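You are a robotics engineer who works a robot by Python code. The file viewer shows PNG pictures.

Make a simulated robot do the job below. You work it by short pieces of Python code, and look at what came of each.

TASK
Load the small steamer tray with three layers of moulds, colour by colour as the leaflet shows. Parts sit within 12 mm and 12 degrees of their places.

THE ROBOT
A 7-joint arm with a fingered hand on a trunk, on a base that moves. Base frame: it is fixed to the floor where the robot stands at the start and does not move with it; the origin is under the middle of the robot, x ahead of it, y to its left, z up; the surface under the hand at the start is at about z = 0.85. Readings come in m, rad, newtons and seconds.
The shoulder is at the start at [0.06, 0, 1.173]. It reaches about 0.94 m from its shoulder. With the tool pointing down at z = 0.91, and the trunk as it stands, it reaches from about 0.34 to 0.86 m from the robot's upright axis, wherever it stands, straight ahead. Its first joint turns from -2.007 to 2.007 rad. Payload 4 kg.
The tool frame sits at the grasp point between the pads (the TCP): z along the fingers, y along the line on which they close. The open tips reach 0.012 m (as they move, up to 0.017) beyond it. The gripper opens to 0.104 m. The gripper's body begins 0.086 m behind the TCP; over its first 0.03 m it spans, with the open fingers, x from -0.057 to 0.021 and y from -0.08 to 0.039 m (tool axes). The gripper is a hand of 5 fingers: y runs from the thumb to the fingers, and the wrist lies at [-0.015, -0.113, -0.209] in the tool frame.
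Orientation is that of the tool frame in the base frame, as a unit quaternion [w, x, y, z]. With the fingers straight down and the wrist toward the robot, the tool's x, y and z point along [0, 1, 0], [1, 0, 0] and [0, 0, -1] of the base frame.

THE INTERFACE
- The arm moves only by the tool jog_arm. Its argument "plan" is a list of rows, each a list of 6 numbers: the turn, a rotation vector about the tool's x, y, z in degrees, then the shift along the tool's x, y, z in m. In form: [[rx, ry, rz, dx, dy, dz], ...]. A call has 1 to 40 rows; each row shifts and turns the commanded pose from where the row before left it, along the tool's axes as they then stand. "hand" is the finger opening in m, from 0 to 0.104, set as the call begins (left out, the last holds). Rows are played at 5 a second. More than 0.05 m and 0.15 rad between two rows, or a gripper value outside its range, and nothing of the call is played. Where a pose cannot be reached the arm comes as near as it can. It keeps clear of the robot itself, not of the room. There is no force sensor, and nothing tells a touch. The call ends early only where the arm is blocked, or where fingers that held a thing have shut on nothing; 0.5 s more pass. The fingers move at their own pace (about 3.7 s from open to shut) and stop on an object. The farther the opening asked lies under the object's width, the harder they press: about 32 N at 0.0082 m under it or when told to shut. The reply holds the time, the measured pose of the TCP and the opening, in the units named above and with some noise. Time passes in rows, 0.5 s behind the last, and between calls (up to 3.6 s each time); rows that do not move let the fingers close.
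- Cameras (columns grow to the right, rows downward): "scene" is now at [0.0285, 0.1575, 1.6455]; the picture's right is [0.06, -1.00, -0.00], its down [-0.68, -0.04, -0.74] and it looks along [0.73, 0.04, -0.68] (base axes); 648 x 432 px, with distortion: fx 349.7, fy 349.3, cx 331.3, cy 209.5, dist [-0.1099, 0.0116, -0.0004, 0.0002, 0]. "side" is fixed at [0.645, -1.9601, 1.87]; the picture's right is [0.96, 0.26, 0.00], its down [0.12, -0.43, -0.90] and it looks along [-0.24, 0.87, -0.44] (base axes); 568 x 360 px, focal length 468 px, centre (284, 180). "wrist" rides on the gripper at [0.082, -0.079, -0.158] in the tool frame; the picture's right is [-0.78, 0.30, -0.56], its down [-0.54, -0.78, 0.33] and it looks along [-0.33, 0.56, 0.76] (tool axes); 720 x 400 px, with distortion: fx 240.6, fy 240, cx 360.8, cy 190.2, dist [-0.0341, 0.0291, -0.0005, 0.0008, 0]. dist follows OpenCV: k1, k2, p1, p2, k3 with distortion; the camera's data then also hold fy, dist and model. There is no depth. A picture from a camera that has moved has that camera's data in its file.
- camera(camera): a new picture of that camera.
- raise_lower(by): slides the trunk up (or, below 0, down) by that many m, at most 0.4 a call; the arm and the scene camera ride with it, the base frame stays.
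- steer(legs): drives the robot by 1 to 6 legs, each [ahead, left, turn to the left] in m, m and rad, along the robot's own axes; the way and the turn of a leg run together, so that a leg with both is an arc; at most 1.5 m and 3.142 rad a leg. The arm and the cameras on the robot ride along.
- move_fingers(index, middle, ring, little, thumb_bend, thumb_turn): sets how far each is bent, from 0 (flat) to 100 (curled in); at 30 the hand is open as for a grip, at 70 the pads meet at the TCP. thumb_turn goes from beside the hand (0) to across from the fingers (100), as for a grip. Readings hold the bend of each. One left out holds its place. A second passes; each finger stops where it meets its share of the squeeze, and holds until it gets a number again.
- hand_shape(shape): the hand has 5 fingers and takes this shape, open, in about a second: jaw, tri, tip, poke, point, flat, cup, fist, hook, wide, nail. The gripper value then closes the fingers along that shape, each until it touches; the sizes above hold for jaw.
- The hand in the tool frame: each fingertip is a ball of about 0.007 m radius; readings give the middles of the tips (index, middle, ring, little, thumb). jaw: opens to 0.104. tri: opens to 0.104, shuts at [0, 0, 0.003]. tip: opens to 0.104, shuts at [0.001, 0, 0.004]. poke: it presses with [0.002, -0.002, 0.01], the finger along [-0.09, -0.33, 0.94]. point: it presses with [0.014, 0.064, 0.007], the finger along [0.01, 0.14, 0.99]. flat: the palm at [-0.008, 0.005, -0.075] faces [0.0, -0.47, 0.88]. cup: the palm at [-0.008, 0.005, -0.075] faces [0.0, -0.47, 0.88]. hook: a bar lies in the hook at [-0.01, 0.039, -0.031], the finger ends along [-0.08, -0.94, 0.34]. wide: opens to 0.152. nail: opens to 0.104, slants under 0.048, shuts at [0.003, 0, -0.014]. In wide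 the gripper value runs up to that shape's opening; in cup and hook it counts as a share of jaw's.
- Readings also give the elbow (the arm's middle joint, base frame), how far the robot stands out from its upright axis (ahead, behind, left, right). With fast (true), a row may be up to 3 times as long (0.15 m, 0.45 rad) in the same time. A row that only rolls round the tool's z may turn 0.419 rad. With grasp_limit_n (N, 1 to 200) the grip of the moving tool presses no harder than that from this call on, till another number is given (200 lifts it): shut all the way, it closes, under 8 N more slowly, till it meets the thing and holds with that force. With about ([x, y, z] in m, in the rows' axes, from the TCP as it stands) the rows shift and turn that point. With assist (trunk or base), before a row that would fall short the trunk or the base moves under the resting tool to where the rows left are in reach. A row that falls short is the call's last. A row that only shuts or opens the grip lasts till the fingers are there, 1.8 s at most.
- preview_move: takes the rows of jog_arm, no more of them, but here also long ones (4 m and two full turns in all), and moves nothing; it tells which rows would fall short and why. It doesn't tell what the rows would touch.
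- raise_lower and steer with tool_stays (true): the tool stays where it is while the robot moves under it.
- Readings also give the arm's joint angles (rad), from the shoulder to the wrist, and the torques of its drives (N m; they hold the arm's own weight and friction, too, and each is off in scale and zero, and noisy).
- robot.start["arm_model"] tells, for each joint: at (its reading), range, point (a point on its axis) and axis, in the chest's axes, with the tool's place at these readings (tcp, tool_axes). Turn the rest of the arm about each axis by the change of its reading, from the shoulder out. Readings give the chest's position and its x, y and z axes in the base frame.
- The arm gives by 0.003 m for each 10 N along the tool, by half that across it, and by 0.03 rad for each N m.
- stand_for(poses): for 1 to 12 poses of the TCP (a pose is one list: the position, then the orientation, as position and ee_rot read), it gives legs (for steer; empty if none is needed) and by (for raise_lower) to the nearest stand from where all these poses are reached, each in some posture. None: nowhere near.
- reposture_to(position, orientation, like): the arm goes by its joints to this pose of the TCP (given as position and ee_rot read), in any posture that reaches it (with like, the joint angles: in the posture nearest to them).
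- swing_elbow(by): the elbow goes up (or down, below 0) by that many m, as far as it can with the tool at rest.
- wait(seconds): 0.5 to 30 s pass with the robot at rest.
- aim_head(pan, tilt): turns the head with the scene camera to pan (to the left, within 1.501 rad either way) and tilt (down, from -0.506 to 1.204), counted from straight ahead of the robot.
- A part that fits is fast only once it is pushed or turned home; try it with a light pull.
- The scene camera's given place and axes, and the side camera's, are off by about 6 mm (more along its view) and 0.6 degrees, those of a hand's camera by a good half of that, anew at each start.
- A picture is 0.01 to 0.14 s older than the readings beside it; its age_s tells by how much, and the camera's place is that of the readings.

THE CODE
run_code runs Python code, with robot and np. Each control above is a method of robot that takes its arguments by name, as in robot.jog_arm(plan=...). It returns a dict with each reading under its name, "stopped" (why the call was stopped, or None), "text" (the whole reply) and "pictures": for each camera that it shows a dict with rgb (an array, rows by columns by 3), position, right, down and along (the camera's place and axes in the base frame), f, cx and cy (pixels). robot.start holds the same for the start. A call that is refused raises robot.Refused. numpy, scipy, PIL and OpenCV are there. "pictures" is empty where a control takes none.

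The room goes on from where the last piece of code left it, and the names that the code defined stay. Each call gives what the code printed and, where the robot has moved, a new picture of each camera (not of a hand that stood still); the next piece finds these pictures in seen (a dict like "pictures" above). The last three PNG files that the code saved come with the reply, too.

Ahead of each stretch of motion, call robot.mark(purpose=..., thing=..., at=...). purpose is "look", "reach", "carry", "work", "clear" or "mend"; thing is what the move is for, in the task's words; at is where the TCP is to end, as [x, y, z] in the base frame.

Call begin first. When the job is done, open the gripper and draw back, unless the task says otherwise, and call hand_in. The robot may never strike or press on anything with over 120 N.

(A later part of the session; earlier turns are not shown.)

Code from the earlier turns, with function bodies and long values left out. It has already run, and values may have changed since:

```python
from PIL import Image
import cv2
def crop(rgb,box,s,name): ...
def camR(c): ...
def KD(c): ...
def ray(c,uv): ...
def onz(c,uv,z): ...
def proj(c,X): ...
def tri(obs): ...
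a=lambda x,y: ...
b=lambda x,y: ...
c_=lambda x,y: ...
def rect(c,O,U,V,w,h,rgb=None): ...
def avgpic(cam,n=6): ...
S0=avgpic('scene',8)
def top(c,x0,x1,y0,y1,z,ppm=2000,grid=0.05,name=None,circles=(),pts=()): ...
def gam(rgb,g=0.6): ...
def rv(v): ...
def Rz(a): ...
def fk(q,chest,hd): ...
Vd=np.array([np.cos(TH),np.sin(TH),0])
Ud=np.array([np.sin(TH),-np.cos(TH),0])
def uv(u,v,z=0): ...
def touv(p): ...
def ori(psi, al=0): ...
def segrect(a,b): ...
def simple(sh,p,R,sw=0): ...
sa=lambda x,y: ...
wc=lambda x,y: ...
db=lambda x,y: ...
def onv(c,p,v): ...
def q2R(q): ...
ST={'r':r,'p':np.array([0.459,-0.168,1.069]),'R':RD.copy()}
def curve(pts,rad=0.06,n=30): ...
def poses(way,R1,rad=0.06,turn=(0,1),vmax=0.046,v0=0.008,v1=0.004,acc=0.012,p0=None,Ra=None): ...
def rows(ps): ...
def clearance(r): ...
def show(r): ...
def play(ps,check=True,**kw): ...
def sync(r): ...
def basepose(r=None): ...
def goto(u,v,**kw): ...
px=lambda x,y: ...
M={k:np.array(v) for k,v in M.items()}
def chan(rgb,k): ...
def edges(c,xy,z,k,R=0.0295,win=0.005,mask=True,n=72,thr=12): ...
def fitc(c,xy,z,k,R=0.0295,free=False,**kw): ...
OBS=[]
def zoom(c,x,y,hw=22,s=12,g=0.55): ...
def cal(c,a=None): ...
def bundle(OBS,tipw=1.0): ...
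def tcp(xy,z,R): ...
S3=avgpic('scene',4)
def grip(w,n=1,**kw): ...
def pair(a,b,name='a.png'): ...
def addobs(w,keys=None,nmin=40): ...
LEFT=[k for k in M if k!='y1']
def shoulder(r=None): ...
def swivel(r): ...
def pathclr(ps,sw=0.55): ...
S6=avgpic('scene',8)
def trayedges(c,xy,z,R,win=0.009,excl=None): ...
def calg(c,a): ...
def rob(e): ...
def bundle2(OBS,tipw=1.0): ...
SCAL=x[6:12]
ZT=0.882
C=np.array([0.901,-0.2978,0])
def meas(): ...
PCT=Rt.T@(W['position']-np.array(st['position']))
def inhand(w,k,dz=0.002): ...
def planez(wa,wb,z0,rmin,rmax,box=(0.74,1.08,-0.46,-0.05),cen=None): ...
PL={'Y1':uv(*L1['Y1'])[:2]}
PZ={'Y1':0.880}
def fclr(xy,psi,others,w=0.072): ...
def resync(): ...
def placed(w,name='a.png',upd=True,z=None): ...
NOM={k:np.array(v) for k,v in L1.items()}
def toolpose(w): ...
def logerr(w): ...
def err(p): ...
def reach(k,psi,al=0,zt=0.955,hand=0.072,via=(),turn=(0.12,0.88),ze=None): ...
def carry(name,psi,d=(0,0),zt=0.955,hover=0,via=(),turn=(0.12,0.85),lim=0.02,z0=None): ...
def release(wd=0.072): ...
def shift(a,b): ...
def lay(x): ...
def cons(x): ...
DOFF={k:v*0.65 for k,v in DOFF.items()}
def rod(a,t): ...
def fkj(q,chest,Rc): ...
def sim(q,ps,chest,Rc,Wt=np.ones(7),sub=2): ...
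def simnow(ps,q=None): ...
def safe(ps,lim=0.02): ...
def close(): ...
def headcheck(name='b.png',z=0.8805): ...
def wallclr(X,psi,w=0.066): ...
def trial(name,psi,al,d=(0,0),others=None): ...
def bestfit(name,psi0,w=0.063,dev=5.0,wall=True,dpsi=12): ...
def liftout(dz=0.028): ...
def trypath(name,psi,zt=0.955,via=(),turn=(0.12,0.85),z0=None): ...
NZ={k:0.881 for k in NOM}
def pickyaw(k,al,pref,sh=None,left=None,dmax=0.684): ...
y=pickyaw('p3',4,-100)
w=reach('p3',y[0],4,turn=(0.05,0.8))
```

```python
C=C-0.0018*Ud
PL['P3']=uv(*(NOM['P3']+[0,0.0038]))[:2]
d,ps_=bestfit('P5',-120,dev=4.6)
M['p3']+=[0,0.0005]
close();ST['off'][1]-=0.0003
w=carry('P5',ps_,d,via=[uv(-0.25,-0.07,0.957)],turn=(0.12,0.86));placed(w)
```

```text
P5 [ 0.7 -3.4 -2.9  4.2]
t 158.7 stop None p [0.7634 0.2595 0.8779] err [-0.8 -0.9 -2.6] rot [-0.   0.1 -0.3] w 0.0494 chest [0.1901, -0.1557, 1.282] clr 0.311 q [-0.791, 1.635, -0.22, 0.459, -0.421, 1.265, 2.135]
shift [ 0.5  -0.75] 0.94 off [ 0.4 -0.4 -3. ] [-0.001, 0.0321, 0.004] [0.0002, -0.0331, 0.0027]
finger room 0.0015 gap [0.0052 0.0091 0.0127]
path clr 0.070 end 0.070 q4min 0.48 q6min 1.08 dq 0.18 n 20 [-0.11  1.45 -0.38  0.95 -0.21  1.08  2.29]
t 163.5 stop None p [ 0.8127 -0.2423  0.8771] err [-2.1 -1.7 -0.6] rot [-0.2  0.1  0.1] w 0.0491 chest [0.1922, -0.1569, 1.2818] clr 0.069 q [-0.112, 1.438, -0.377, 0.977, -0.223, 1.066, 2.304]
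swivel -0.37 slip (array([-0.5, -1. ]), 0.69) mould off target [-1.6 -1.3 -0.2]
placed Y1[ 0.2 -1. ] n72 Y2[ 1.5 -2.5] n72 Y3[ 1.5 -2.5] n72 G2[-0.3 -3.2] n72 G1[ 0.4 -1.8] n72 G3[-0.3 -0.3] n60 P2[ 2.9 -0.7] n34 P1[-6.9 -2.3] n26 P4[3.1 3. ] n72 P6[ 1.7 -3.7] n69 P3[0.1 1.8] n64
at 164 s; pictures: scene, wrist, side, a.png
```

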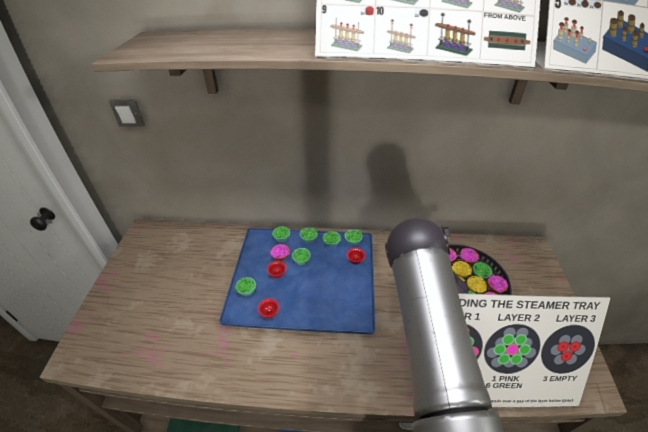

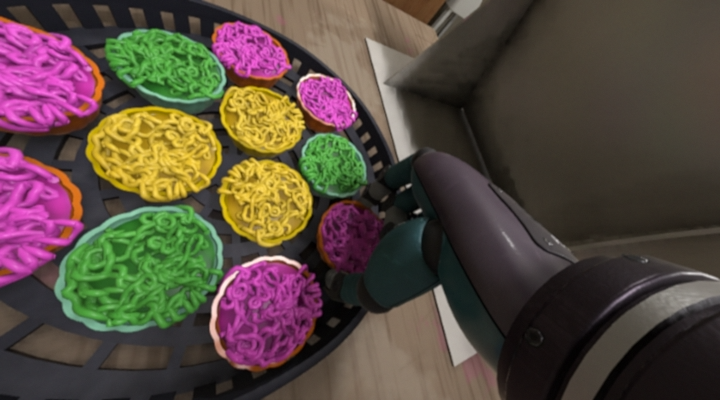

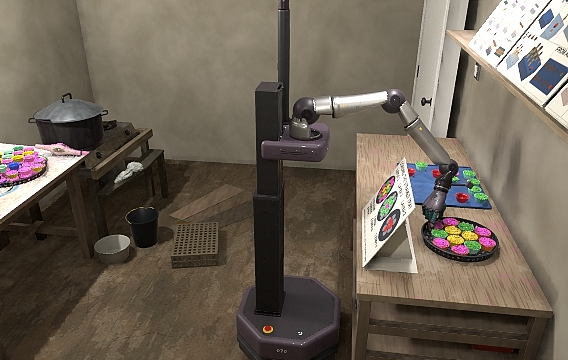

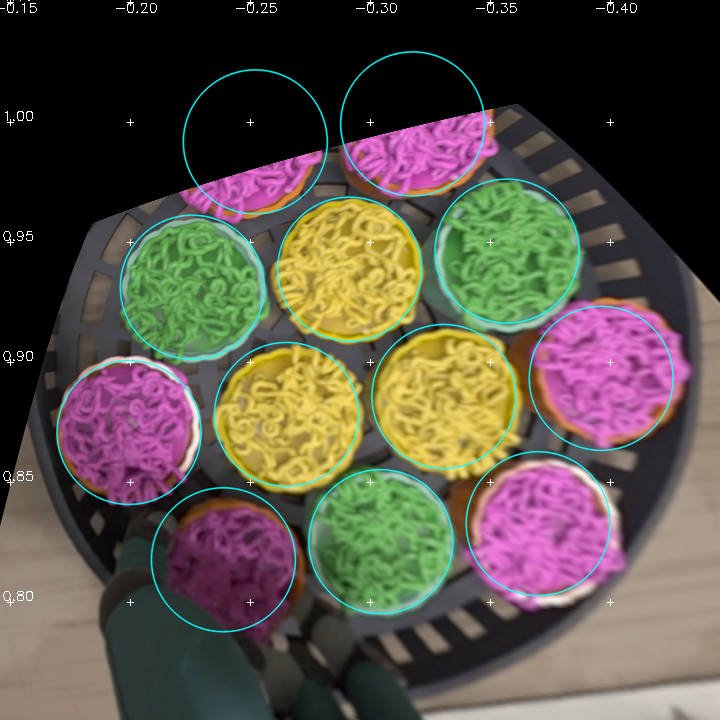

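```python
wl=release(0.063)
print('switch',[touv(tri([(calg(S0,SCAL),(149,66)),(calg(S6,SCAL),(125,112)),(calg(S3,SCAL),(194,75))])[0])])
def ring(c,xy,z,R): a=np.linspace(0,2*np.pi,90);return proj(c,np.c_[xy[0]+R*np.cos(a),xy[1]+R*np.sin(a),np.full(90,z)])
tiles=[]
for (w_,k,e) in OBS:
    c=cal(w_);X=np.r_[M[k],ZT];d=X-c['position'];el=np.degrees(np.arcsin(-d[2]/np.linalg.norm(d)))
    if el<40 and np.linalg.norm(d)<0.31 and len(e)>60:
        p=proj(c,X-[0,0,.01]).astype(int);f=fitc(c,M[k],ZT,k[0],R=0.0302)
        im=cv2.resize(cv2.getRectSubPix(w_['rgb'],(81,81),(float(p[0]),float(p[1]))),None,fx=5,fy=5,interpolation=cv2.INTER_CUBIC);im=gam(im,0.8)
        for z,R in ((ZT,0.03),(ZT-0.028,0.019)):
            for q in ring(c,f[0],z,R): cv2.circle(im,tuple(((q-p+40.5)*5).astype(int).tolist()),1,(255,255,0),-1)
        tiles.append(im)
print(len(tiles));tiles=(tiles*6)[:6];Image.fromarray(np.vstack([np.hstack(tiles[:3]),np.hstack(tiles[3:6])])).save('b.png')
s2=0.066;h2=s2*np.sqrt(3)/2
L2=dict(CC=(0,0),R=(s2,0),FR=(s2/2,h2),NR=(s2/2,-h2),FL=(-s2/2,h2),L=(-s2,0),NL=(-s2/2,-h2))
for su,sz in [(-0.33,1.22),(-0.33,1.28),(-0.38,1.22),(-0.38,1.28)]:
    sh=uv(su,-0.628,sz);print(su,sz,{k:pickyaw(k,al,-35,sh,dmax=0.688) for k,al in (('p1',10),('g1',22),('g2',22),('g3',22),('g4',22),('g5',0),('g9',0))})
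    print('   ',' '.join('%s(%.3f %.3f)'%(k,*simple(sh,uv(*L2[k],0.906),ori(ps_,al),-0.3)[:2]) for k,ps_,al in (('CC',-55,10),('R',-48,0),('FR',-70,22),('NR',-90,0),('FL',-48,22),('L',-130,22),('NL',-120,22))))
print(touv(shoulder()),{k:touv(M[k]).round(3) for k in LEFT})
```

```text
t 165.0 stop None p [ 0.813  -0.2402  0.8756] err [-1.8  0.4 -2.1] rot [-0.2  0.1  0.1] w 0.0657 chest [0.1922, -0.1569, 1.2818] clr 0.069 q [-0.112, 1.44, -0.377, 0.976, -0.223, 1.068, 2.304]
settled (array([ 0.5, -0.5]), 0.91) [-0.0001, 0.0387, 0.0042] [0.0001, -0.0405, 0.003]
placed Y1[0.2 0.7] n72 Y2[ 1.5 -1. ] n72 Y3[ 1.6 -0.8] n72 G2[-0.2 -1.4] n72 G1[ 0.2 -0.2] n72 G3[-0.   1.1] n60 P2[2.6 0.9] n35 P1[-7.  -0.6] n26 P4[3.5 4.7] n72 P6[ 1.9 -2.1] n70 P3[-0.   3.3] n64 P5[ 2.3 -4.2] n28
switch [array([-1.0314,  0.2093])]
8
-0.33 1.22 {'p1': (-44, 0.0103, 0.665, 55), 'g1': None, 'g2': (-36, 0.0218, 0.672, 33), 'g3': (-36, 0.0135, 0.647, 27), 'g4': (-36, 0.0135, 0.654, 23), 'g5': (-36, 0.0097, 0.646, 54), 'g9': (-36, 0.0269, 0.613, 63)}
    CC(0.596 0.045) R(0.639 0.049) FR(0.642 0.044) NR(0.618 0.062) FL(0.620 0.042) L(0.653 0.089) NL(0.582 0.058)
-0.33 1.28 {'p1': (-44, 0.0103, 0.68, 53), 'g1': None, 'g2': (-34, 0.0206, 0.688, 29), 'g3': (-36, 0.0135, 0.663, 24), 'g4': (-36, 0.0135, 0.671, 21), 'g5': (-36, 0.0097, 0.661, 52), 'g9': (-36, 0.0269, 0.629, 60)}
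    CC(0.610 0.049) R(0.651 0.053) FR(0.657 0.048) NR(0.631 0.068) FL(0.635 0.047) L(0.667 0.091) NL(0.598 0.063)
-0.38 1.22 {'p1': (-44, 0.0103, 0.644, 51), 'g1': (-36, 0.0204, 0.683, 36), 'g2': (-36, 0.0218, 0.662, 29), 'g3': (-36, 0.0135, 0.642, 24), 'g4': (-36, 0.0135, 0.656, 21), 'g5': (-36, 0.0097, 0.629, 51), 'g9': (-36, 0.0269, 0.583, 60)}
    CC(0.620 0.040) R(0.665 0.037) FR(0.666 0.030) NR(0.640 0.055) FL(0.643 0.034) L(0.664 0.090) NL(0.597 0.058)
-0.38 1.28 {'p1': (-44, 0.0103, 0.66, 49), 'g1': None, 'g2': (-36, 0.0218, 0.678, 27), 'g3': (-36, 0.0135, 0.659, 21), 'g4': (-38, 0.012, 0.672, 20), 'g5': (-36, 0.0097, 0.644, 48), 'g9': (-36, 0.0269, 0.599, 57)}
    CC(0.633 0.044) R(0.677 0.040) FR(0.680 0.032) NR(0.653 0.060) FL(0.658 0.038) L(0.678 0.090) NL(0.613 0.062)
[-0.2191 -0.629 ] {'g1': array([-0.594,  0.151]), 'g2': array([-0.5  ,  0.153]), 'g3': array([-0.42 ,  0.141]), 'g4': array([-0.347,  0.154]), 'g5': array([-0.513,  0.058]), 'g9': array([-0.664, -0.072]), 'p1': array([-0.583,  0.069]), 'r1': array([-0.582, -0.   ]), 'r2': array([-0.581, -0.14 ]), 'r3': array([-0.337,  0.072])}
at 165 s; pictures: scene, wrist, side, a.png, b.png
```

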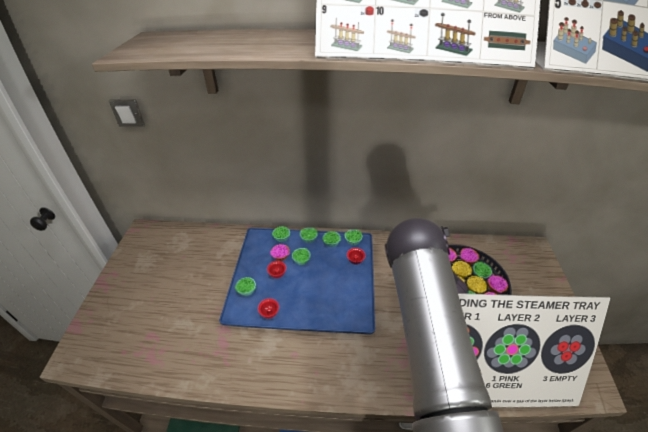

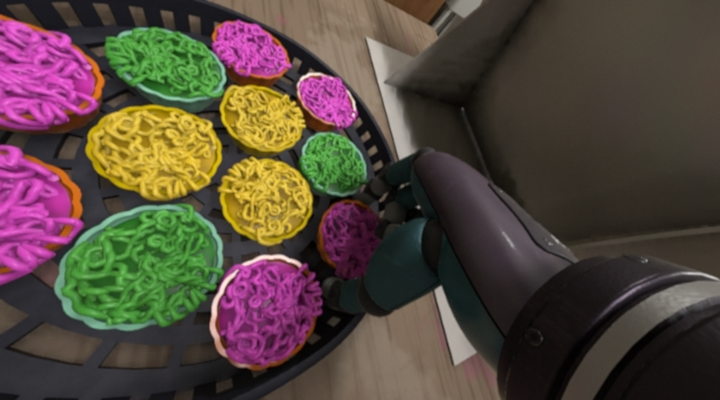

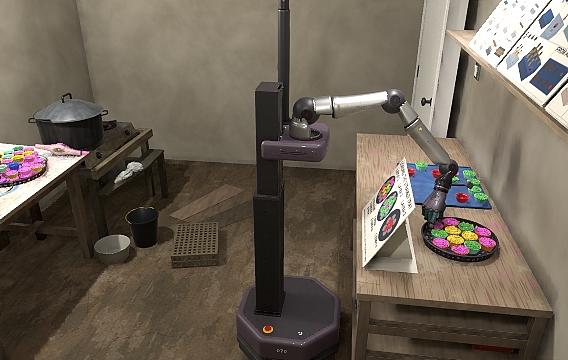

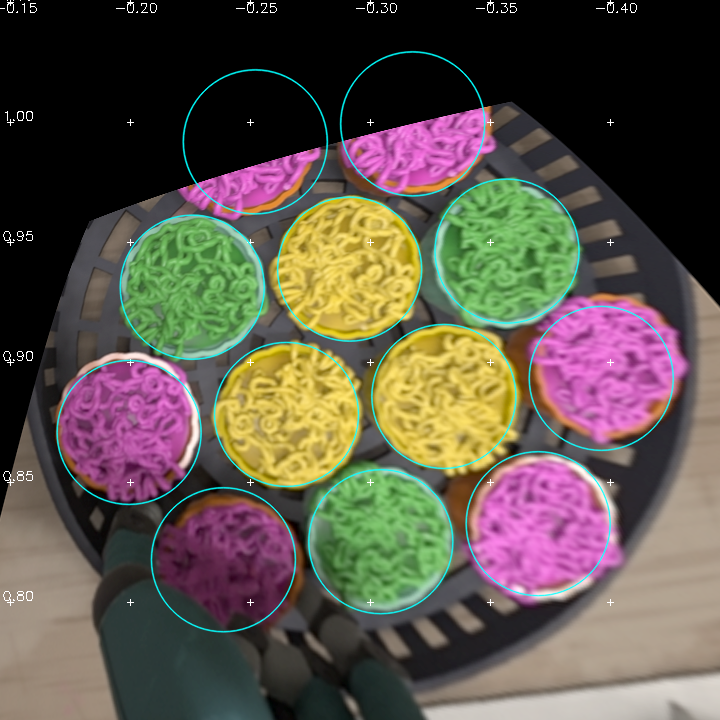

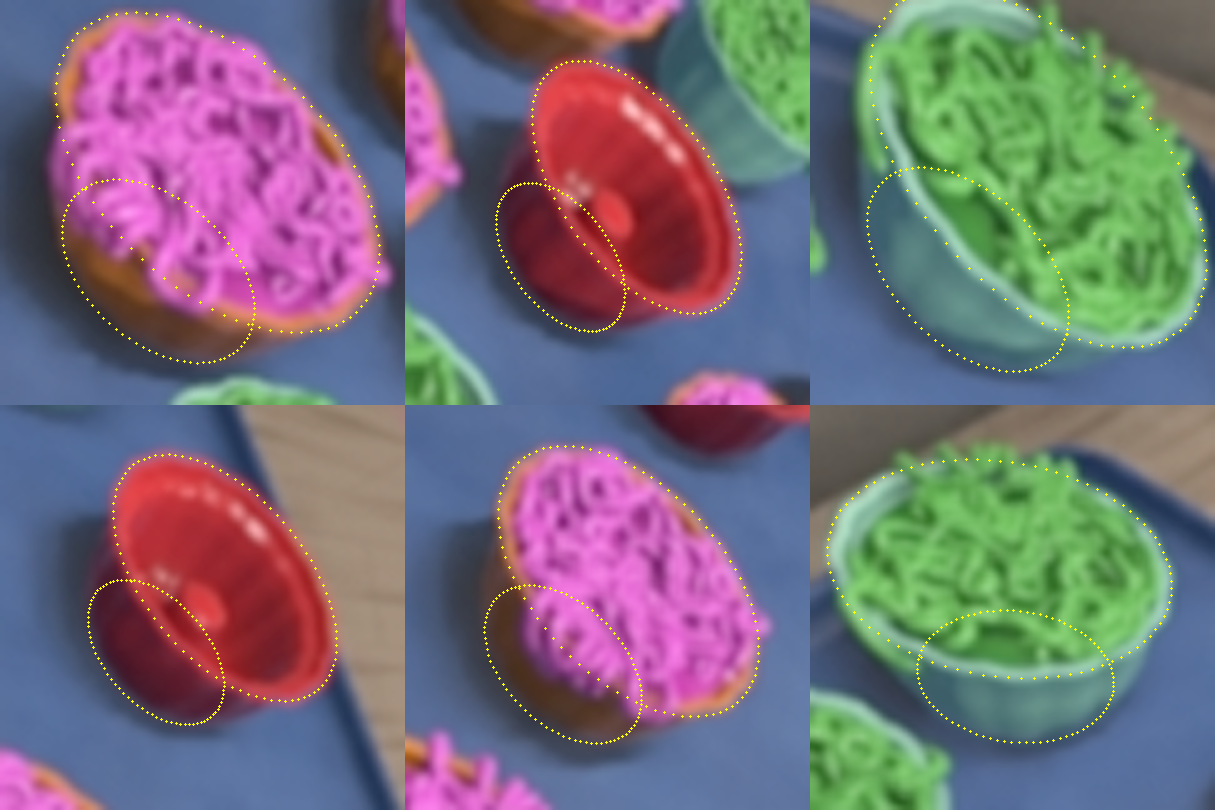

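```python
L1M=dict(Y1=(0.2,0.7),Y2=(1.5,-0.8),Y3=(1.5,-0.6),G1=(0.3,0),G2=(-0.3,-1.4),G3=(0,1.4),P1=(-5.2,0.1),P2=(3,0.9),P3=(0,3.4),P4=(3.2,5),P5=(2,-3.8),P6=(1.7,-1.7))
for k in L1M: PL[k]=uv(*(NOM[k]+np.array(L1M[k])/1000))[:2]
print('base now',touv(basepose()))
liftout()
R1=ori(-46,8);g_=tcp(M['p1'],0.875,R1)
robot.mark(purpose="reach",thing="pink mould",at=g_.tolist())
hv=g_+0.163*Ud+[0,0,0.112]
ps=poses([np.r_[ST['p'][:2],0.96],hv],R1,rad=0.04,turn=(0.08,1));safe(ps);r=play(ps,hand=0.072)
b=touv(basepose());r=goto(b[0]-0.163,b[1]-0.001)
r=robot.raise_lower(by=-0.06);sync(r);show(r)
w=resync();addobs(w,LEFT);print(touv(shoulder()),ST['p']-g_);headcheck()
```

```text
base now [-0.2164 -0.6857]
t 166.1 stop None p [ 0.8125 -0.2404  0.9059] err [-2.3  0.2  0.2] rot [-0.2  0.1  0.1] w 0.0654 chest [0.192, -0.1569, 1.2817] clr 0.086 q [-0.124, 1.374, -0.386, 1.026, -0.223, 1.08, 2.286]
path clr 0.096 end 0.252 q4min 0.80 q6min 0.75 dq 0.07 n 15 [-0.48  1.31 -0.2   0.8  -0.55  0.78  1.66]
t 170.2 stop None p [0.92   0.1292 0.9894] err [-1.4  0.4 -2.1] rot [-0.4  0.1 -0.1] w 0.0738 chest [0.1925, -0.1557, 1.2816] clr 0.251 q [-0.487, 1.309, -0.199, 0.805, -0.56, 0.785, 1.669]
t 172.2 stop None p [0.8989 0.2921 0.9911] err [0. 0. 0.] rot [0. 0. 0.] w 0.0738 chest [0.1718, 0.0068, 1.2826] clr 0.391 q [-0.487, 1.306, -0.199, 0.81, -0.56, 0.784, 1.67]
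base [-0.3766 -0.6924] 0.108
t 173.3 stop None p [0.8993 0.2916 0.9321] err [0. 0. 0.] rot [0. 0. 0.] w 0.0738 chest [0.1719, 0.0067, 1.2241] clr 0.369 q [-0.489, 1.307, -0.201, 0.81, -0.56, 0.782, 1.672]
g1[-1.5  1.4] g2[-1.8  1.3] p1[-1.5  1.3]
[-0.3839 -0.6305] [-0.0057  0.0019  0.0515]
head Y1[-1.5  1.1] Y2[-0.1  0.6] Y3[-0.1  0. ] G2[-2.6 -0.8] G1[-0.5  0.2] G3[0.8 6.5] P2[1.3 1.1] P1[-6.6 -0.4] P4[1.5 5.3] P3[-1.3  3.3] P5[ 0.7 -4. ]
at 173 s; pictures: scene, wrist, side, b.png
```

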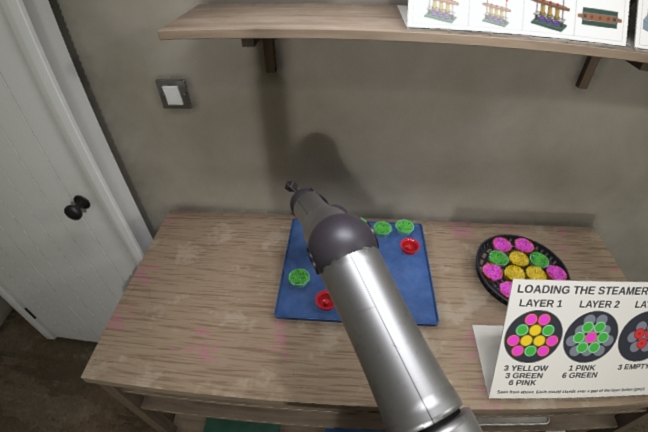

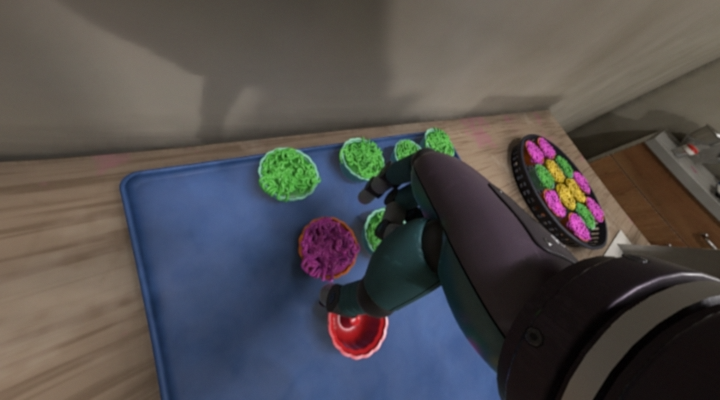

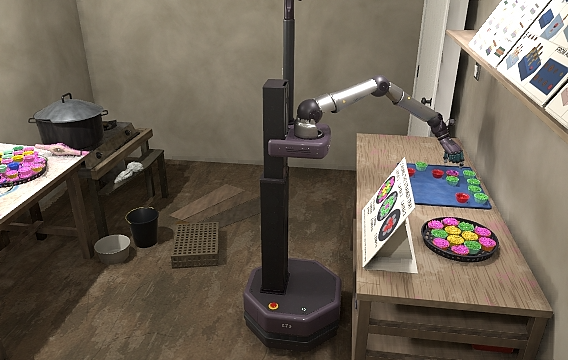

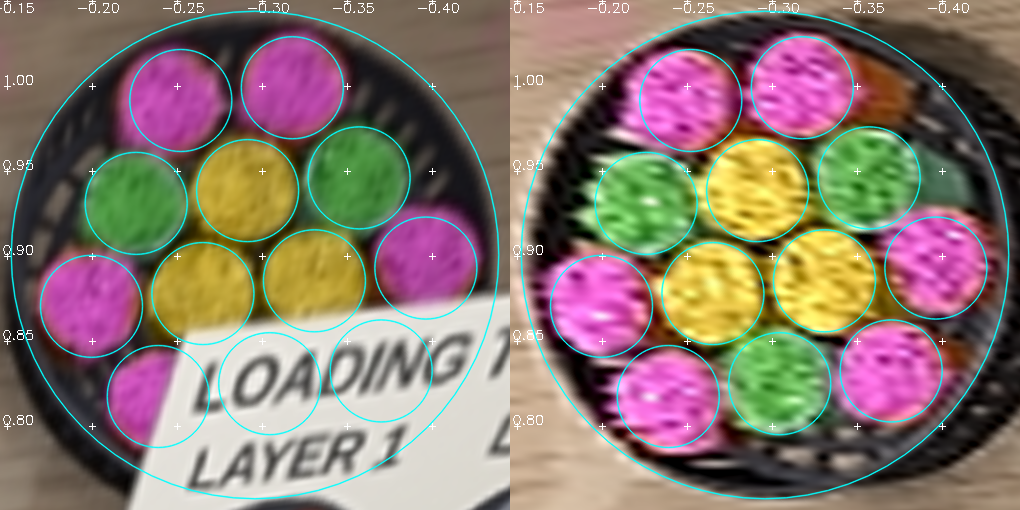

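```python
ERR=[(ST['p'].copy(),np.array([0.0006,-0.0005,0]))]
SUP=dict(CC=('Y1','Y2','Y3'),R=('G2','Y3','P4'),FR=('P2','Y1','G2'),NR=('Y3','G3','P6'),FL=('P1','G1','Y1'),L=('G1','P3','Y2'),NL=('Y2','P5','G3'))
def circ(ks):
    Pp=np.array([touv(PL[k]) for k in ks]);c=np.linalg.solve(2*(Pp[1:]-Pp[0]),(Pp[1:]**2).sum(1)-(Pp[0]**2).sum());return c,np.linalg.norm(c-Pp[0])
for k in L2:
    NOM[k]=np.array(L2[k]);NZ[k]=0.907;c,rr=circ(SUP[k]);print(k,np.round((c-NOM[k])*1000,1),round(rr*1000,1))
for k in LEFT: M[k]=M[k]+[-0.0002,0.0006]
w=reach('p1',-46,8,zt=0.9,ze=0.91)
close();ST['off'][1]-=0.0003
w=carry('CC',-62,(1,0),zt=0.975,z0=0.955,hover=0.016);placed(w,z=0.881,upd=False)
```

```text
CC [1.4 0.2] 38.6
R [ 1.  -0.8] 37.6
FR [0.6 0.7] 38.4
NR [ 1.7 -1. ] 38.5
FL [0.  0.5] 38.1
L [ 1.9 -0. ] 38.2
NL [-0.6 -0.4] 37.8
path clr 0.353 end 0.353 q4min 0.72 q6min 0.75 dq 0.04 n 4 [-0.48  1.43 -0.21  0.72 -0.56  0.75  1.7 ]
t 174.7 stop None p [0.9036 0.2894 0.8786] err [ 1.5 -2.3 -0.9] rot [-0.   0.4  0.2] w 0.0738 chest [0.1719, 0.0065, 1.2242] clr 0.349 q [-0.473, 1.435, -0.208, 0.71, -0.553, 0.756, 1.684]
swivel -0.21 mould in tool [ 1.3 -1.8  3.9]
seen off (array([-0.5, -1. ]), 28)
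g1[ 0.  -1.1] g2[-0.6 -1.3] g3[-0.5 -1.3] g4[-1.2 -0.6] r1[-0.2 -0.8] r3[-0.9 -1.2]
t 176.8 stop None p [0.9037 0.2896 0.8784] err [ 1.6 -2.1 -1.1] rot [-0.1  0.3  0.1] w 0.0494 chest [0.1719, 0.0066, 1.2242] clr 0.349 q [-0.473, 1.436, -0.208, 0.709, -0.553, 0.757, 1.684]
shift [ 1.25 -2.25] 0.79 off [ 1.5  0.  -3. ] [-0.0004, 0.0306, 0.0036] [-0.0007, -0.033, 0.0029]
finger room 0.0500 gap []
path clr 0.043 end 0.043 q4min 0.74 q6min 0.37 dq 0.13 n 21 [ 0.49  1.3  -0.06  0.91 -0.54  0.37  1.1 ]
t 182.1 stop None p [ 0.9028 -0.2987  0.9203] err [ 3.2 -1.9  0.1] rot [-0.4  0.2 -0. ] w 0.0494 chest [0.1719, 0.0039, 1.2218] clr 0.055 q [0.476, 1.265, -0.077, 0.92, -0.51, 0.391, 1.068]
swivel -0.06 slip (array([-0.5,  0. ]), 0.72) mould off target [ 1.2 -1.1 15.8]
placed Y1[-0.9  0.1] n67 Y2[ 0.8 -1.1] n50 G2[-2.2 -1.1] n43 G1[-0.4 -0.5] n72 G3[-1.3  1.5] n42 P2[1.8 0.3] n70 P1[-6.1 -0.6] n72 P3[-1.1  3. ] n47 P5[ 1.4 -4.7] n38
at 182 s; pictures: scene, wrist, side, a.png
```

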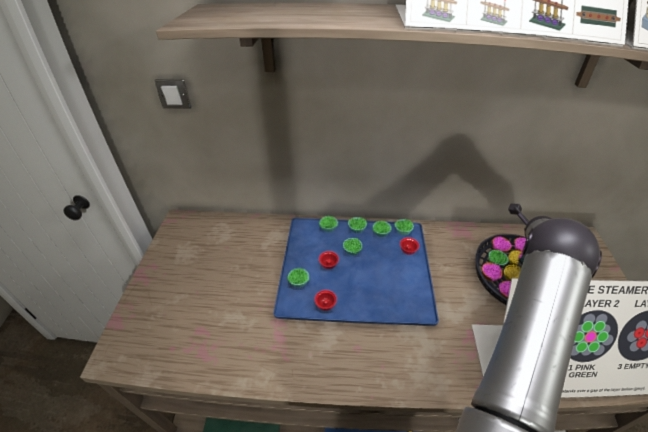

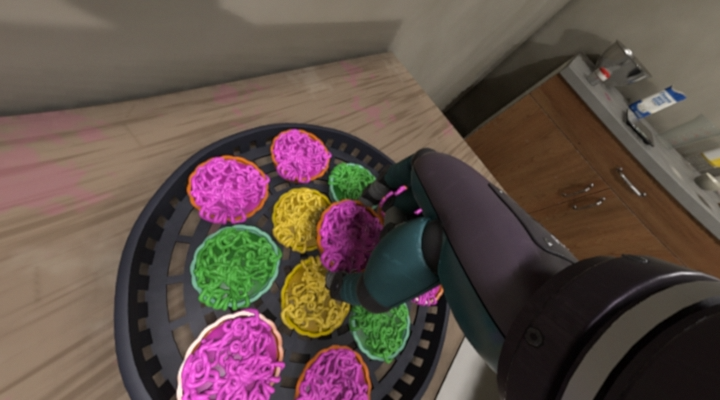

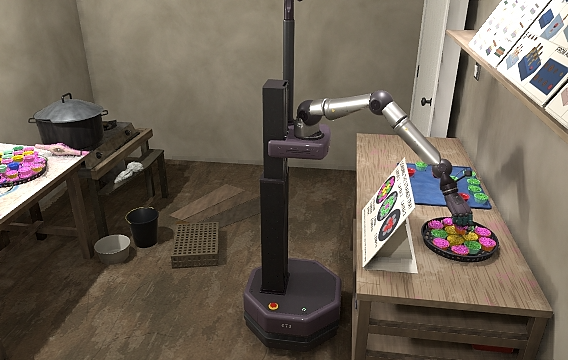

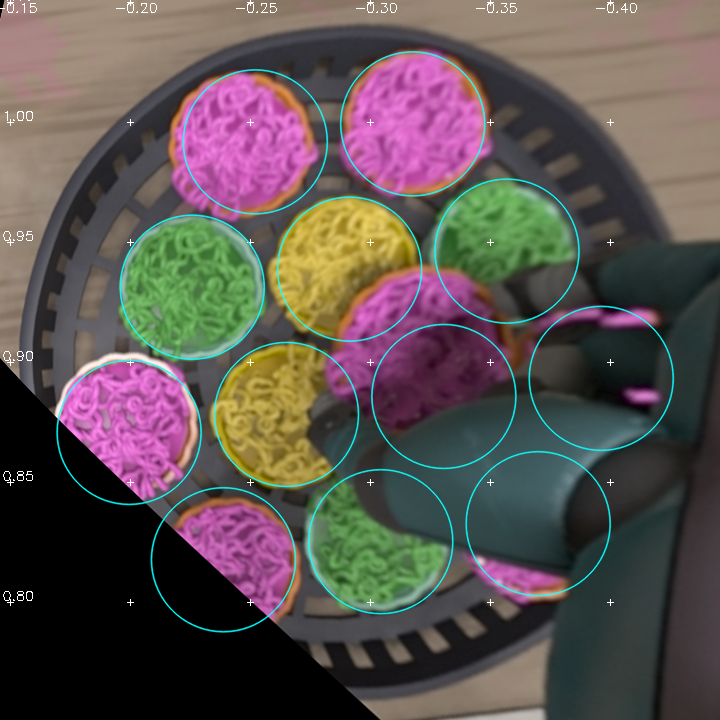

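```python
def lower(du,dv,dz):
    p=ST['p']+Ud*du/1000+Vd*dv/1000
    ps=poses([p+[0,0,dz*0.5/1000],p+[0,0,dz/1000]],ST['R'],v0=0.004,v1=0.0015,acc=0.002);r=play(ps);w,p,R=meas();logerr(w)
    print('slip',shift(ST['wp'],w),'mould off target',np.round((p+R@ST['off']-ST['X'])*1000,1));pair(ST['wp'],w,'b.png');ST['wp']=w;return w
w=lower(-1.8,-1.3,-15.8);placed(w,z=0.881,upd=False,name=None)
```

```text
t 183.7 stop None p [ 0.9013 -0.2968  0.905 ] err [ 3.2 -1.7  0.6] rot [-0.2  0.1 -0. ] w 0.0483 chest [0.1718, 0.004, 1.2219] clr 0.044 q [0.466, 1.293, -0.094, 0.913, -0.508, 0.37, 1.087]
slip (array([ 1.75, -0.5 ]), 0.82) mould off target [2.  0.9 1.2]
placed Y1[-0.5  1.5] n66 Y2[1.4 0.2] n50 G2[-1.5  0.3] n39 G1[0.  0.8] n72 G3[-0.5  2.7] n42 P2[2.3 1.7] n69 P1[-5.7  0.8] n72 P3[-0.5  4.3] n46 P5[ 2.  -3.5] n36
at 184 s; pictures: scene, wrist, side, b.png
```

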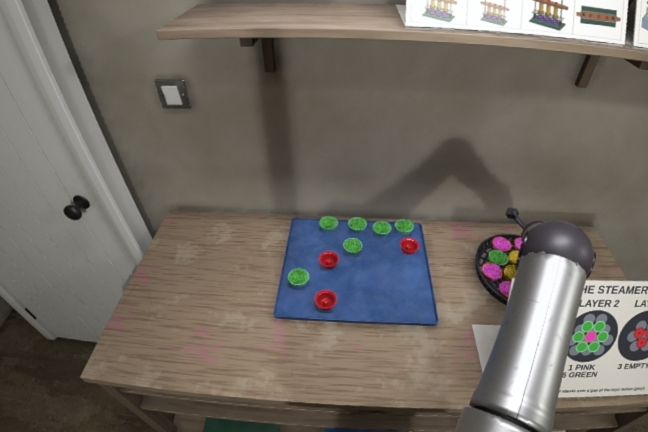

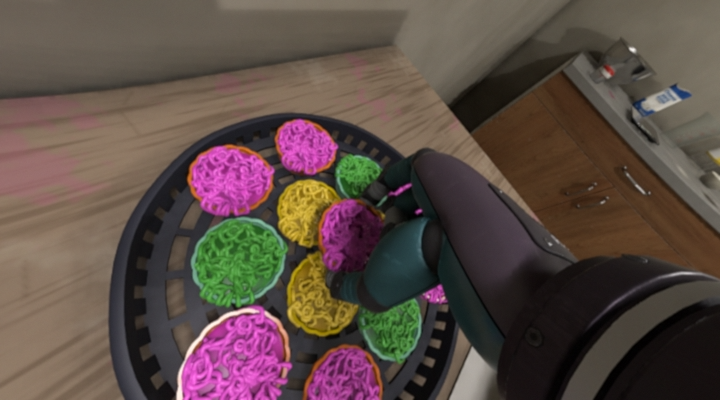

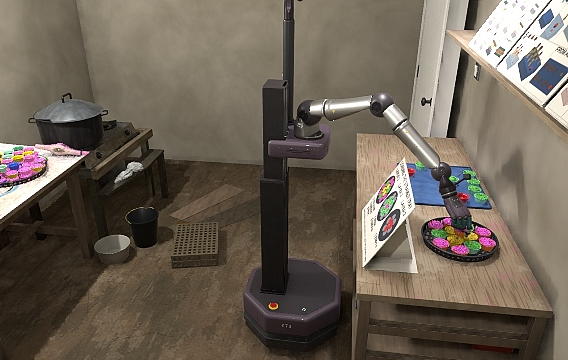

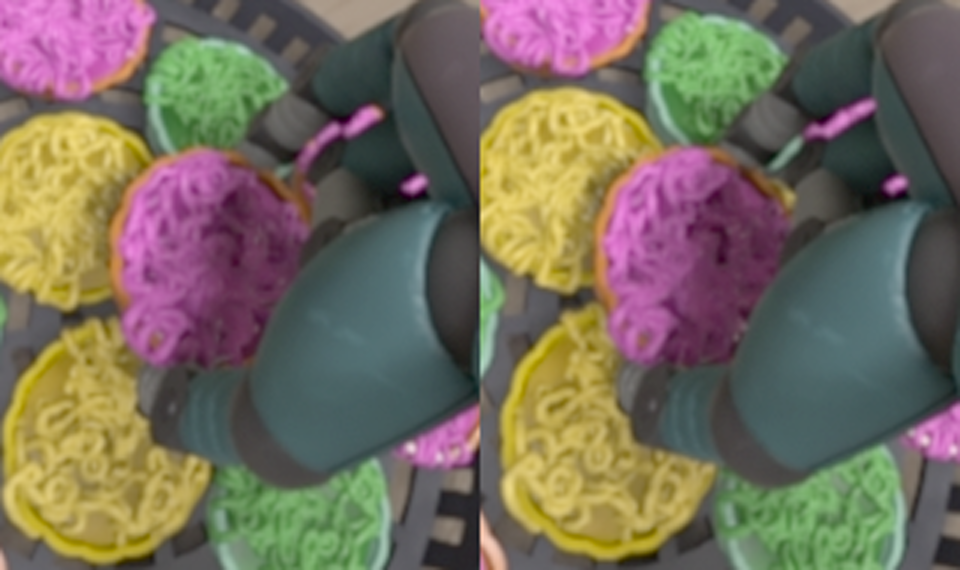

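```python
for k in L2: NZ[k]=0.9092
release(0.072)
DOFF.update(R=np.array([1.2,0]),FR=np.array([0.8,1]),NR=np.array([2.8,-0.3]),FL=np.array([0.2,1.2]),L=np.array([0,2.2]),NL=np.array([-1.5,-2.6]))
for k,ps_,al,oth in (('R',-46,-5,[]),('R',-46,0,[]),('FR',-72,20,['R']),('FR',-75,22,['R']),('NR',-90,0,['R']),('FL',-47,18,['FR']),('FL',-47,15,['FR']),('L',-132,22,['FL']),('L',-134,25,['FL']),('NL',-120,20,['L','NR'])): trial(k,ps_,al,DOFF[k],oth)
for al in (15,18,20,22,25): print(al,{k:pickyaw(k,al,-40) for k in ('g1','g2','g3','g4')})
y=pickyaw('g9',-5,-46);print(y)
w=reach('g9',y[0],-5,zt=0.975,ze=0.955);headcheck(z=0.909)
```

```text
t 185.3 stop None p [ 0.8998 -0.2965  0.9043] err [ 1.7 -1.4 -0.1] rot [-0.2  0.1 -0. ] w 0.0735 chest [0.1719, 0.0039, 1.2218] clr 0.043 q [0.464, 1.293, -0.096, 0.918, -0.508, 0.367, 1.089]
settled (array([ 0.5, -0.5]), 0.88) [-0.0003, 0.0426, 0.0045] [0.0002, -0.0445, 0.0034]
placed CC[2.1 0.5] n27
R -46 -5 clr 0.034 d 0.672 fing 0.0087 wall 0.0295 [ 0.61  1.45  0.12  0.57 -0.56  0.56  0.53]
R -46 0 clr 0.029 d 0.669 fing 0.0087 wall 0.0295 [ 0.67  1.43  0.19  0.6  -0.54  0.51  0.49]
FR -72 20 clr 0.029 d 0.675 fing 0.0068 wall 0.0288 [ 0.52  1.48 -0.03  0.54 -0.41  0.45  1.18]
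FR -75 22 clr 0.029 d 0.671 fing 0.0089 wall 0.0297 [ 0.5   1.47 -0.09  0.58 -0.4   0.42  1.27]
NR -90 0 clr 0.053 d 0.645 fing 0.0188 wall 0.0343 [ 0.39  1.35 -0.28  0.8  -0.45  0.77  1.45]
FL -47 18 clr 0.030 d 0.651 fing 0.0074 wall 0.0436 [ 0.64  1.4   0.33  0.75 -0.47  0.32  0.62]
FL -47 15 clr 0.036 d 0.654 fing 0.0074 wall 0.0436 [ 0.6   1.4   0.27  0.73 -0.48  0.36  0.65]
L -132 22 clr 0.092 d 0.674 fing 0.0047 wall 0.0279 [ 0.12  1.52 -0.51  0.54 -0.24  1.18  2.36]
L -134 25 clr 0.096 d 0.672 fing 0.0061 wall 0.0285 [ 0.1   1.53 -0.55  0.57 -0.22  1.16  2.44]
NL -120 20 clr 0.064 d 0.604 fing 0.0031 wall 0.0480 [ 0.08  1.32 -0.55  1.06 -0.28  0.73  2.21]
15 {'g1': None, 'g2': (-40, 0.0241, 0.683, 41), 'g3': (-40, 0.0105, 0.66, 35), 'g4': (-40, 0.0105, 0.67, 32)}
18 {'g1': None, 'g2': (-40, 0.0241, 0.675, 37), 'g3': (-40, 0.0105, 0.653, 31), 'g4': (-40, 0.0105, 0.665, 28)}
20 {'g1': None, 'g2': (-40, 0.0241, 0.671, 35), 'g3': (-40, 0.0105, 0.649, 29), 'g4': (-40, 0.0105, 0.661, 26)}
22 {'g1': (-32, 0.0403, 0.683, 33), 'g2': (-40, 0.0241, 0.667, 32), 'g3': (-40, 0.0105, 0.646, 27), 'g4': (-40, 0.0105, 0.658, 24)}
25 {'g1': (-40, 0.0342, 0.681, 36), 'g2': (-40, 0.0241, 0.66, 29), 'g3': (-40, 0.0105, 0.64, 24), 'g4': (-40, 0.0105, 0.653, 20)}
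(-46, 0.0252, 0.621, 71)
path clr 0.053 end 0.453 q4min 0.95 q6min 0.33 dq 0.13 n 21 [-0.78  1.32 -0.27  0.96 -0.48  0.96  1.77]
t 190.7 stop None p [0.7552 0.3548 0.8789] err [ 1.  -1.8 -0.9] rot [-0.2  0.3  0.2] w 0.0735 chest [0.1707, 0.0068, 1.2224] clr 0.448 q [-0.756, 1.319, -0.236, 0.958, -0.518, 0.969, 1.78]
swivel -0.23 mould in tool [ 0.6 -2.3  4.1]
seen off (array([-1. ,  1.6]), 26)
g1[ 1.9 -3.6] g2[ 0.5 -2.6] g3[ 1.1 -3.1] g5[ 1.  -2.6] r1[ 0.7 -2.9] r3[-0.8 -0.2]
head CC[1.3 3.8]
at 191 s; pictures: scene, wrist, side, a.png, b.png
```

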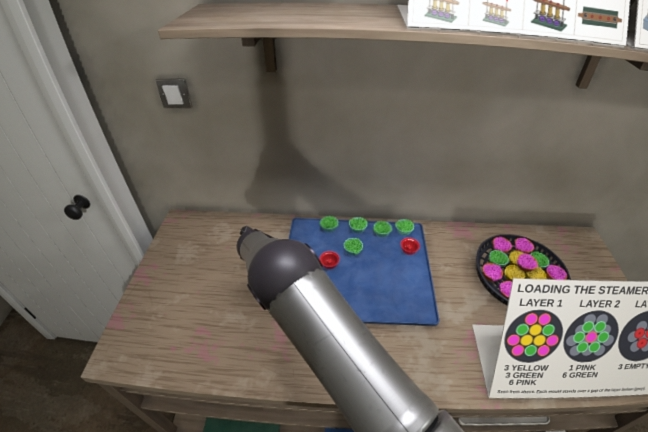

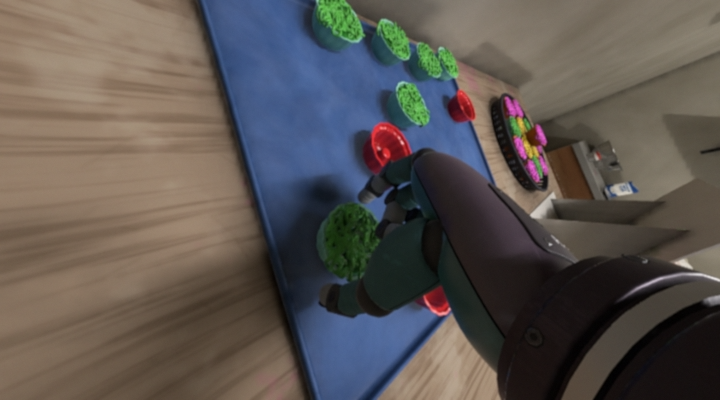

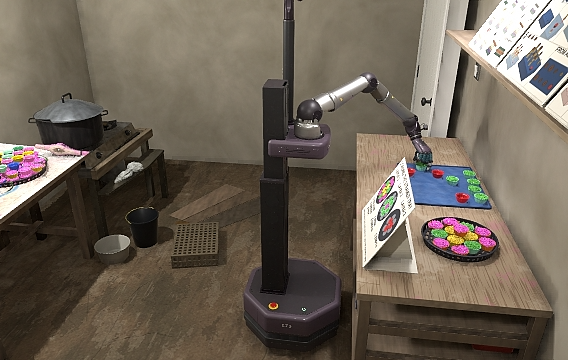

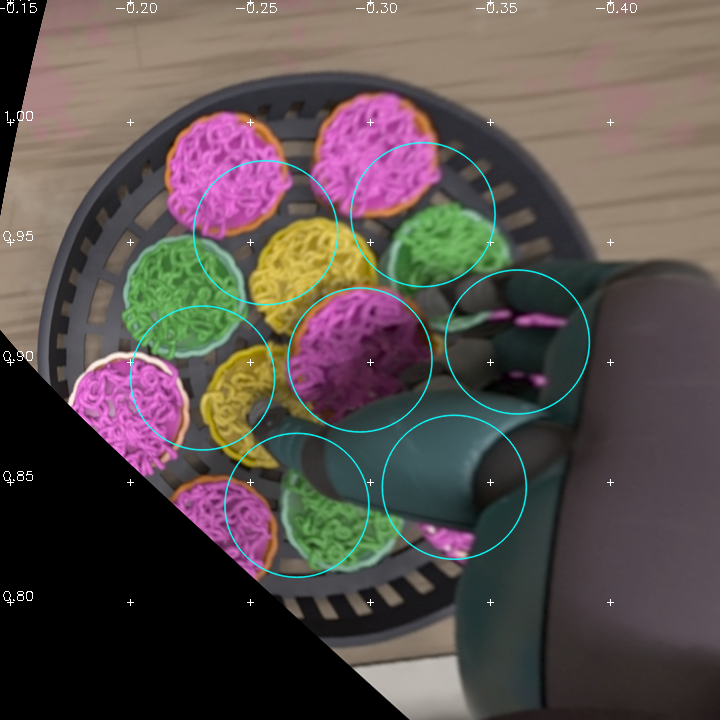

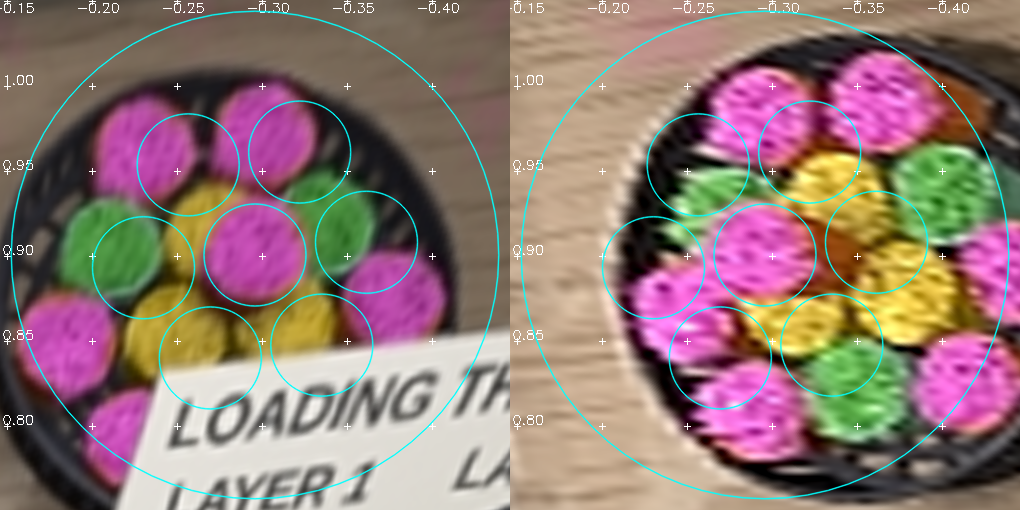

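```python
for k in L2: NZ[k]=0.9105
PZ['CC']=0.9105
M['g9']+=[0,-0.0007]
close();ST['off'][1]-=0.0003
w=carry('R',-46,DOFF['R'],zt=0.985,z0=0.96,turn=(0.1,0.85));placed(w,z=0.881,upd=False,name=None);placed(w,z=0.9105)
```

```text
t 192.6 stop None p [0.7552 0.3548 0.8789] err [ 1.  -1.8 -0.9] rot [-0.2  0.3  0.2] w 0.0493 chest [0.1707, 0.0069, 1.2224] clr 0.448 q [-0.756, 1.319, -0.236, 0.958, -0.518, 0.969, 1.78]
shift [0.   1.25] 0.85 off [-1.  -1.6 -2.7] [0.0003, 0.0291, 0.0038] [0.0005, -0.0353, 0.0029]
finger room 0.0082 gap [0.0074]
path clr 0.034 end 0.034 q4min 0.56 q6min 0.41 dq 0.15 n 25 [ 0.61  1.45  0.11  0.56 -0.55  0.56  0.52]
t 198.6 stop None p [ 0.9113 -0.3641  0.9067] err [ 3.9 -2.6 -0.9] rot [-0.2  0.2  0.1] w 0.049 chest [0.1706, 0.0034, 1.2217] clr 0.034 q [0.6, 1.452, 0.08, 0.546, -0.504, 0.565, 0.501]
swivel 0.10 slip (array([1.  , 0.25]), 0.75) mould off target [-1.9 -0.2 -0.8]
placed Y1[-1.6 -1.1] n68 Y2[-0.4 -2.4] n51 Y3[ 1.3 -2.4] n43 G2[-2.5 -3. ] n64 G1[-1.  -1.1] n50 G3[-2.3  0.2] n37 P2[ 1.4 -0.9] n72 P1[-6.5 -1.6] n72 P6[ 0.  -3.1] n46
placed CC[ 0.3 -1. ] n62
at 199 s; pictures: scene, wrist, side, a.png
```

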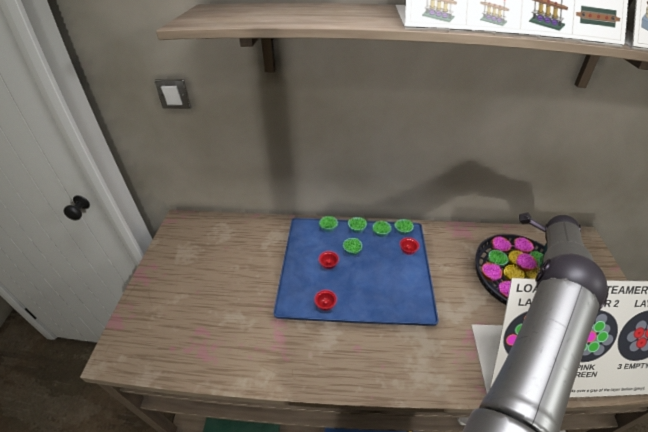

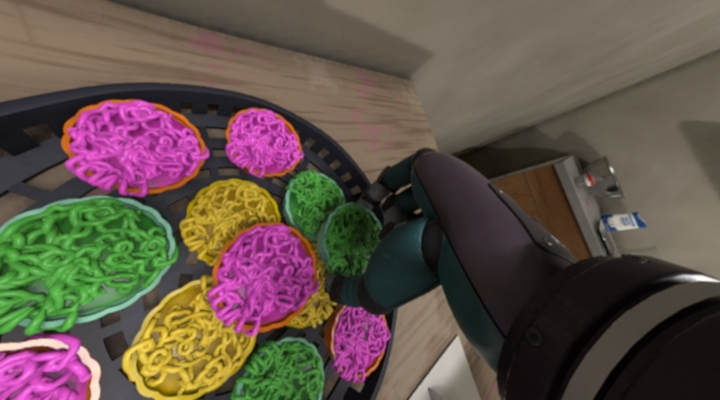

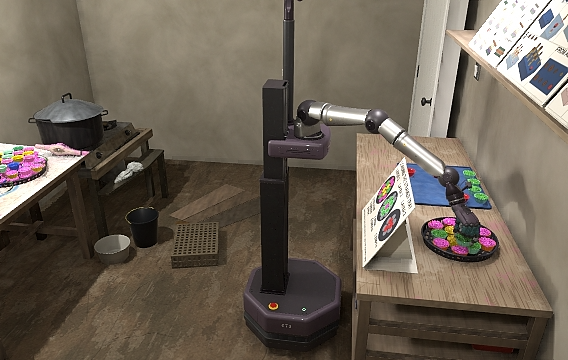

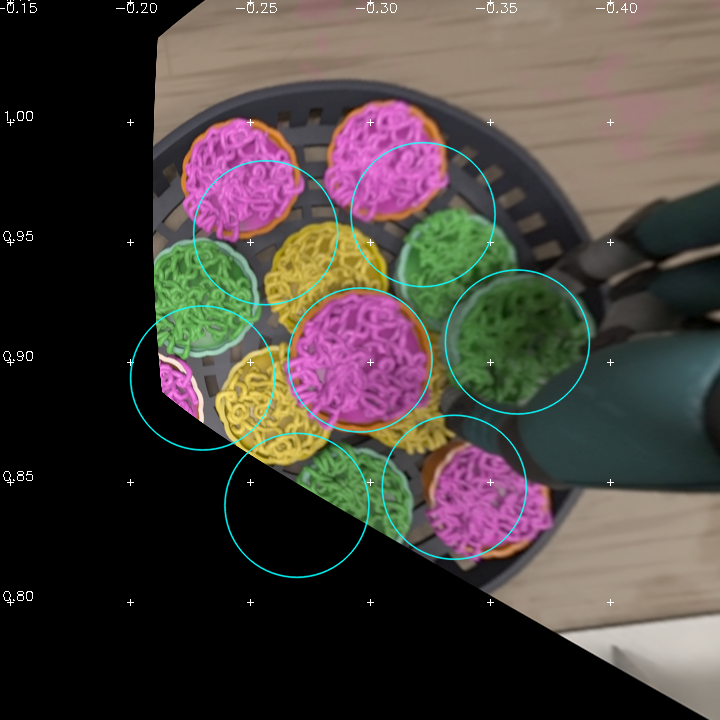

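```python
release(0.069)
y=pickyaw('g4',20,-70);print(y)
w=reach('g4',y[0],20,zt=0.98,ze=0.955,hand=0.069);headcheck(z=0.9105)
```

```text
t 200.1 stop None p [ 0.9104 -0.3628  0.9068] err [ 3.  -1.3 -0.8] rot [-0.1  0.4  0.2] w 0.0698 chest [0.1708, 0.0033, 1.2217] clr 0.034 q [0.6, 1.454, 0.08, 0.546, -0.504, 0.565, 0.501]
settled (array([ 0.5 , -0.25]), 0.87) [-0.0002, 0.0405, 0.0038] [0.0005, -0.0431, 0.0035]
placed CC[ 0.4 -1. ] n62
(-42, 0.0091, 0.662, 28)
path clr 0.045 end 0.163 q4min 0.60 q6min 0.34 dq 0.08 n 17 [ 0.01  1.47 -0.07  0.67 -0.43  0.34  1.21]
t 204.8 stop None p [1.0144 0.0643 0.8769] err [ 1.3 -2.3 -2.6] rot [-0.1  0.  -0.1] w 0.0698 chest [0.1723, 0.0059, 1.2225] clr 0.160 q [0.023, 1.468, -0.042, 0.668, -0.469, 0.34, 1.227]
swivel -0.03 mould in tool [ 0.9 -0.2  3.6]
seen off (array([-0.1, -1.2]), 28)
g3[-0.1 -0.5]
head CC[0.5 2.7] R[ 3.1 -0.2]
at 205 s; pictures: scene, wrist, side, a.png, b.png
```

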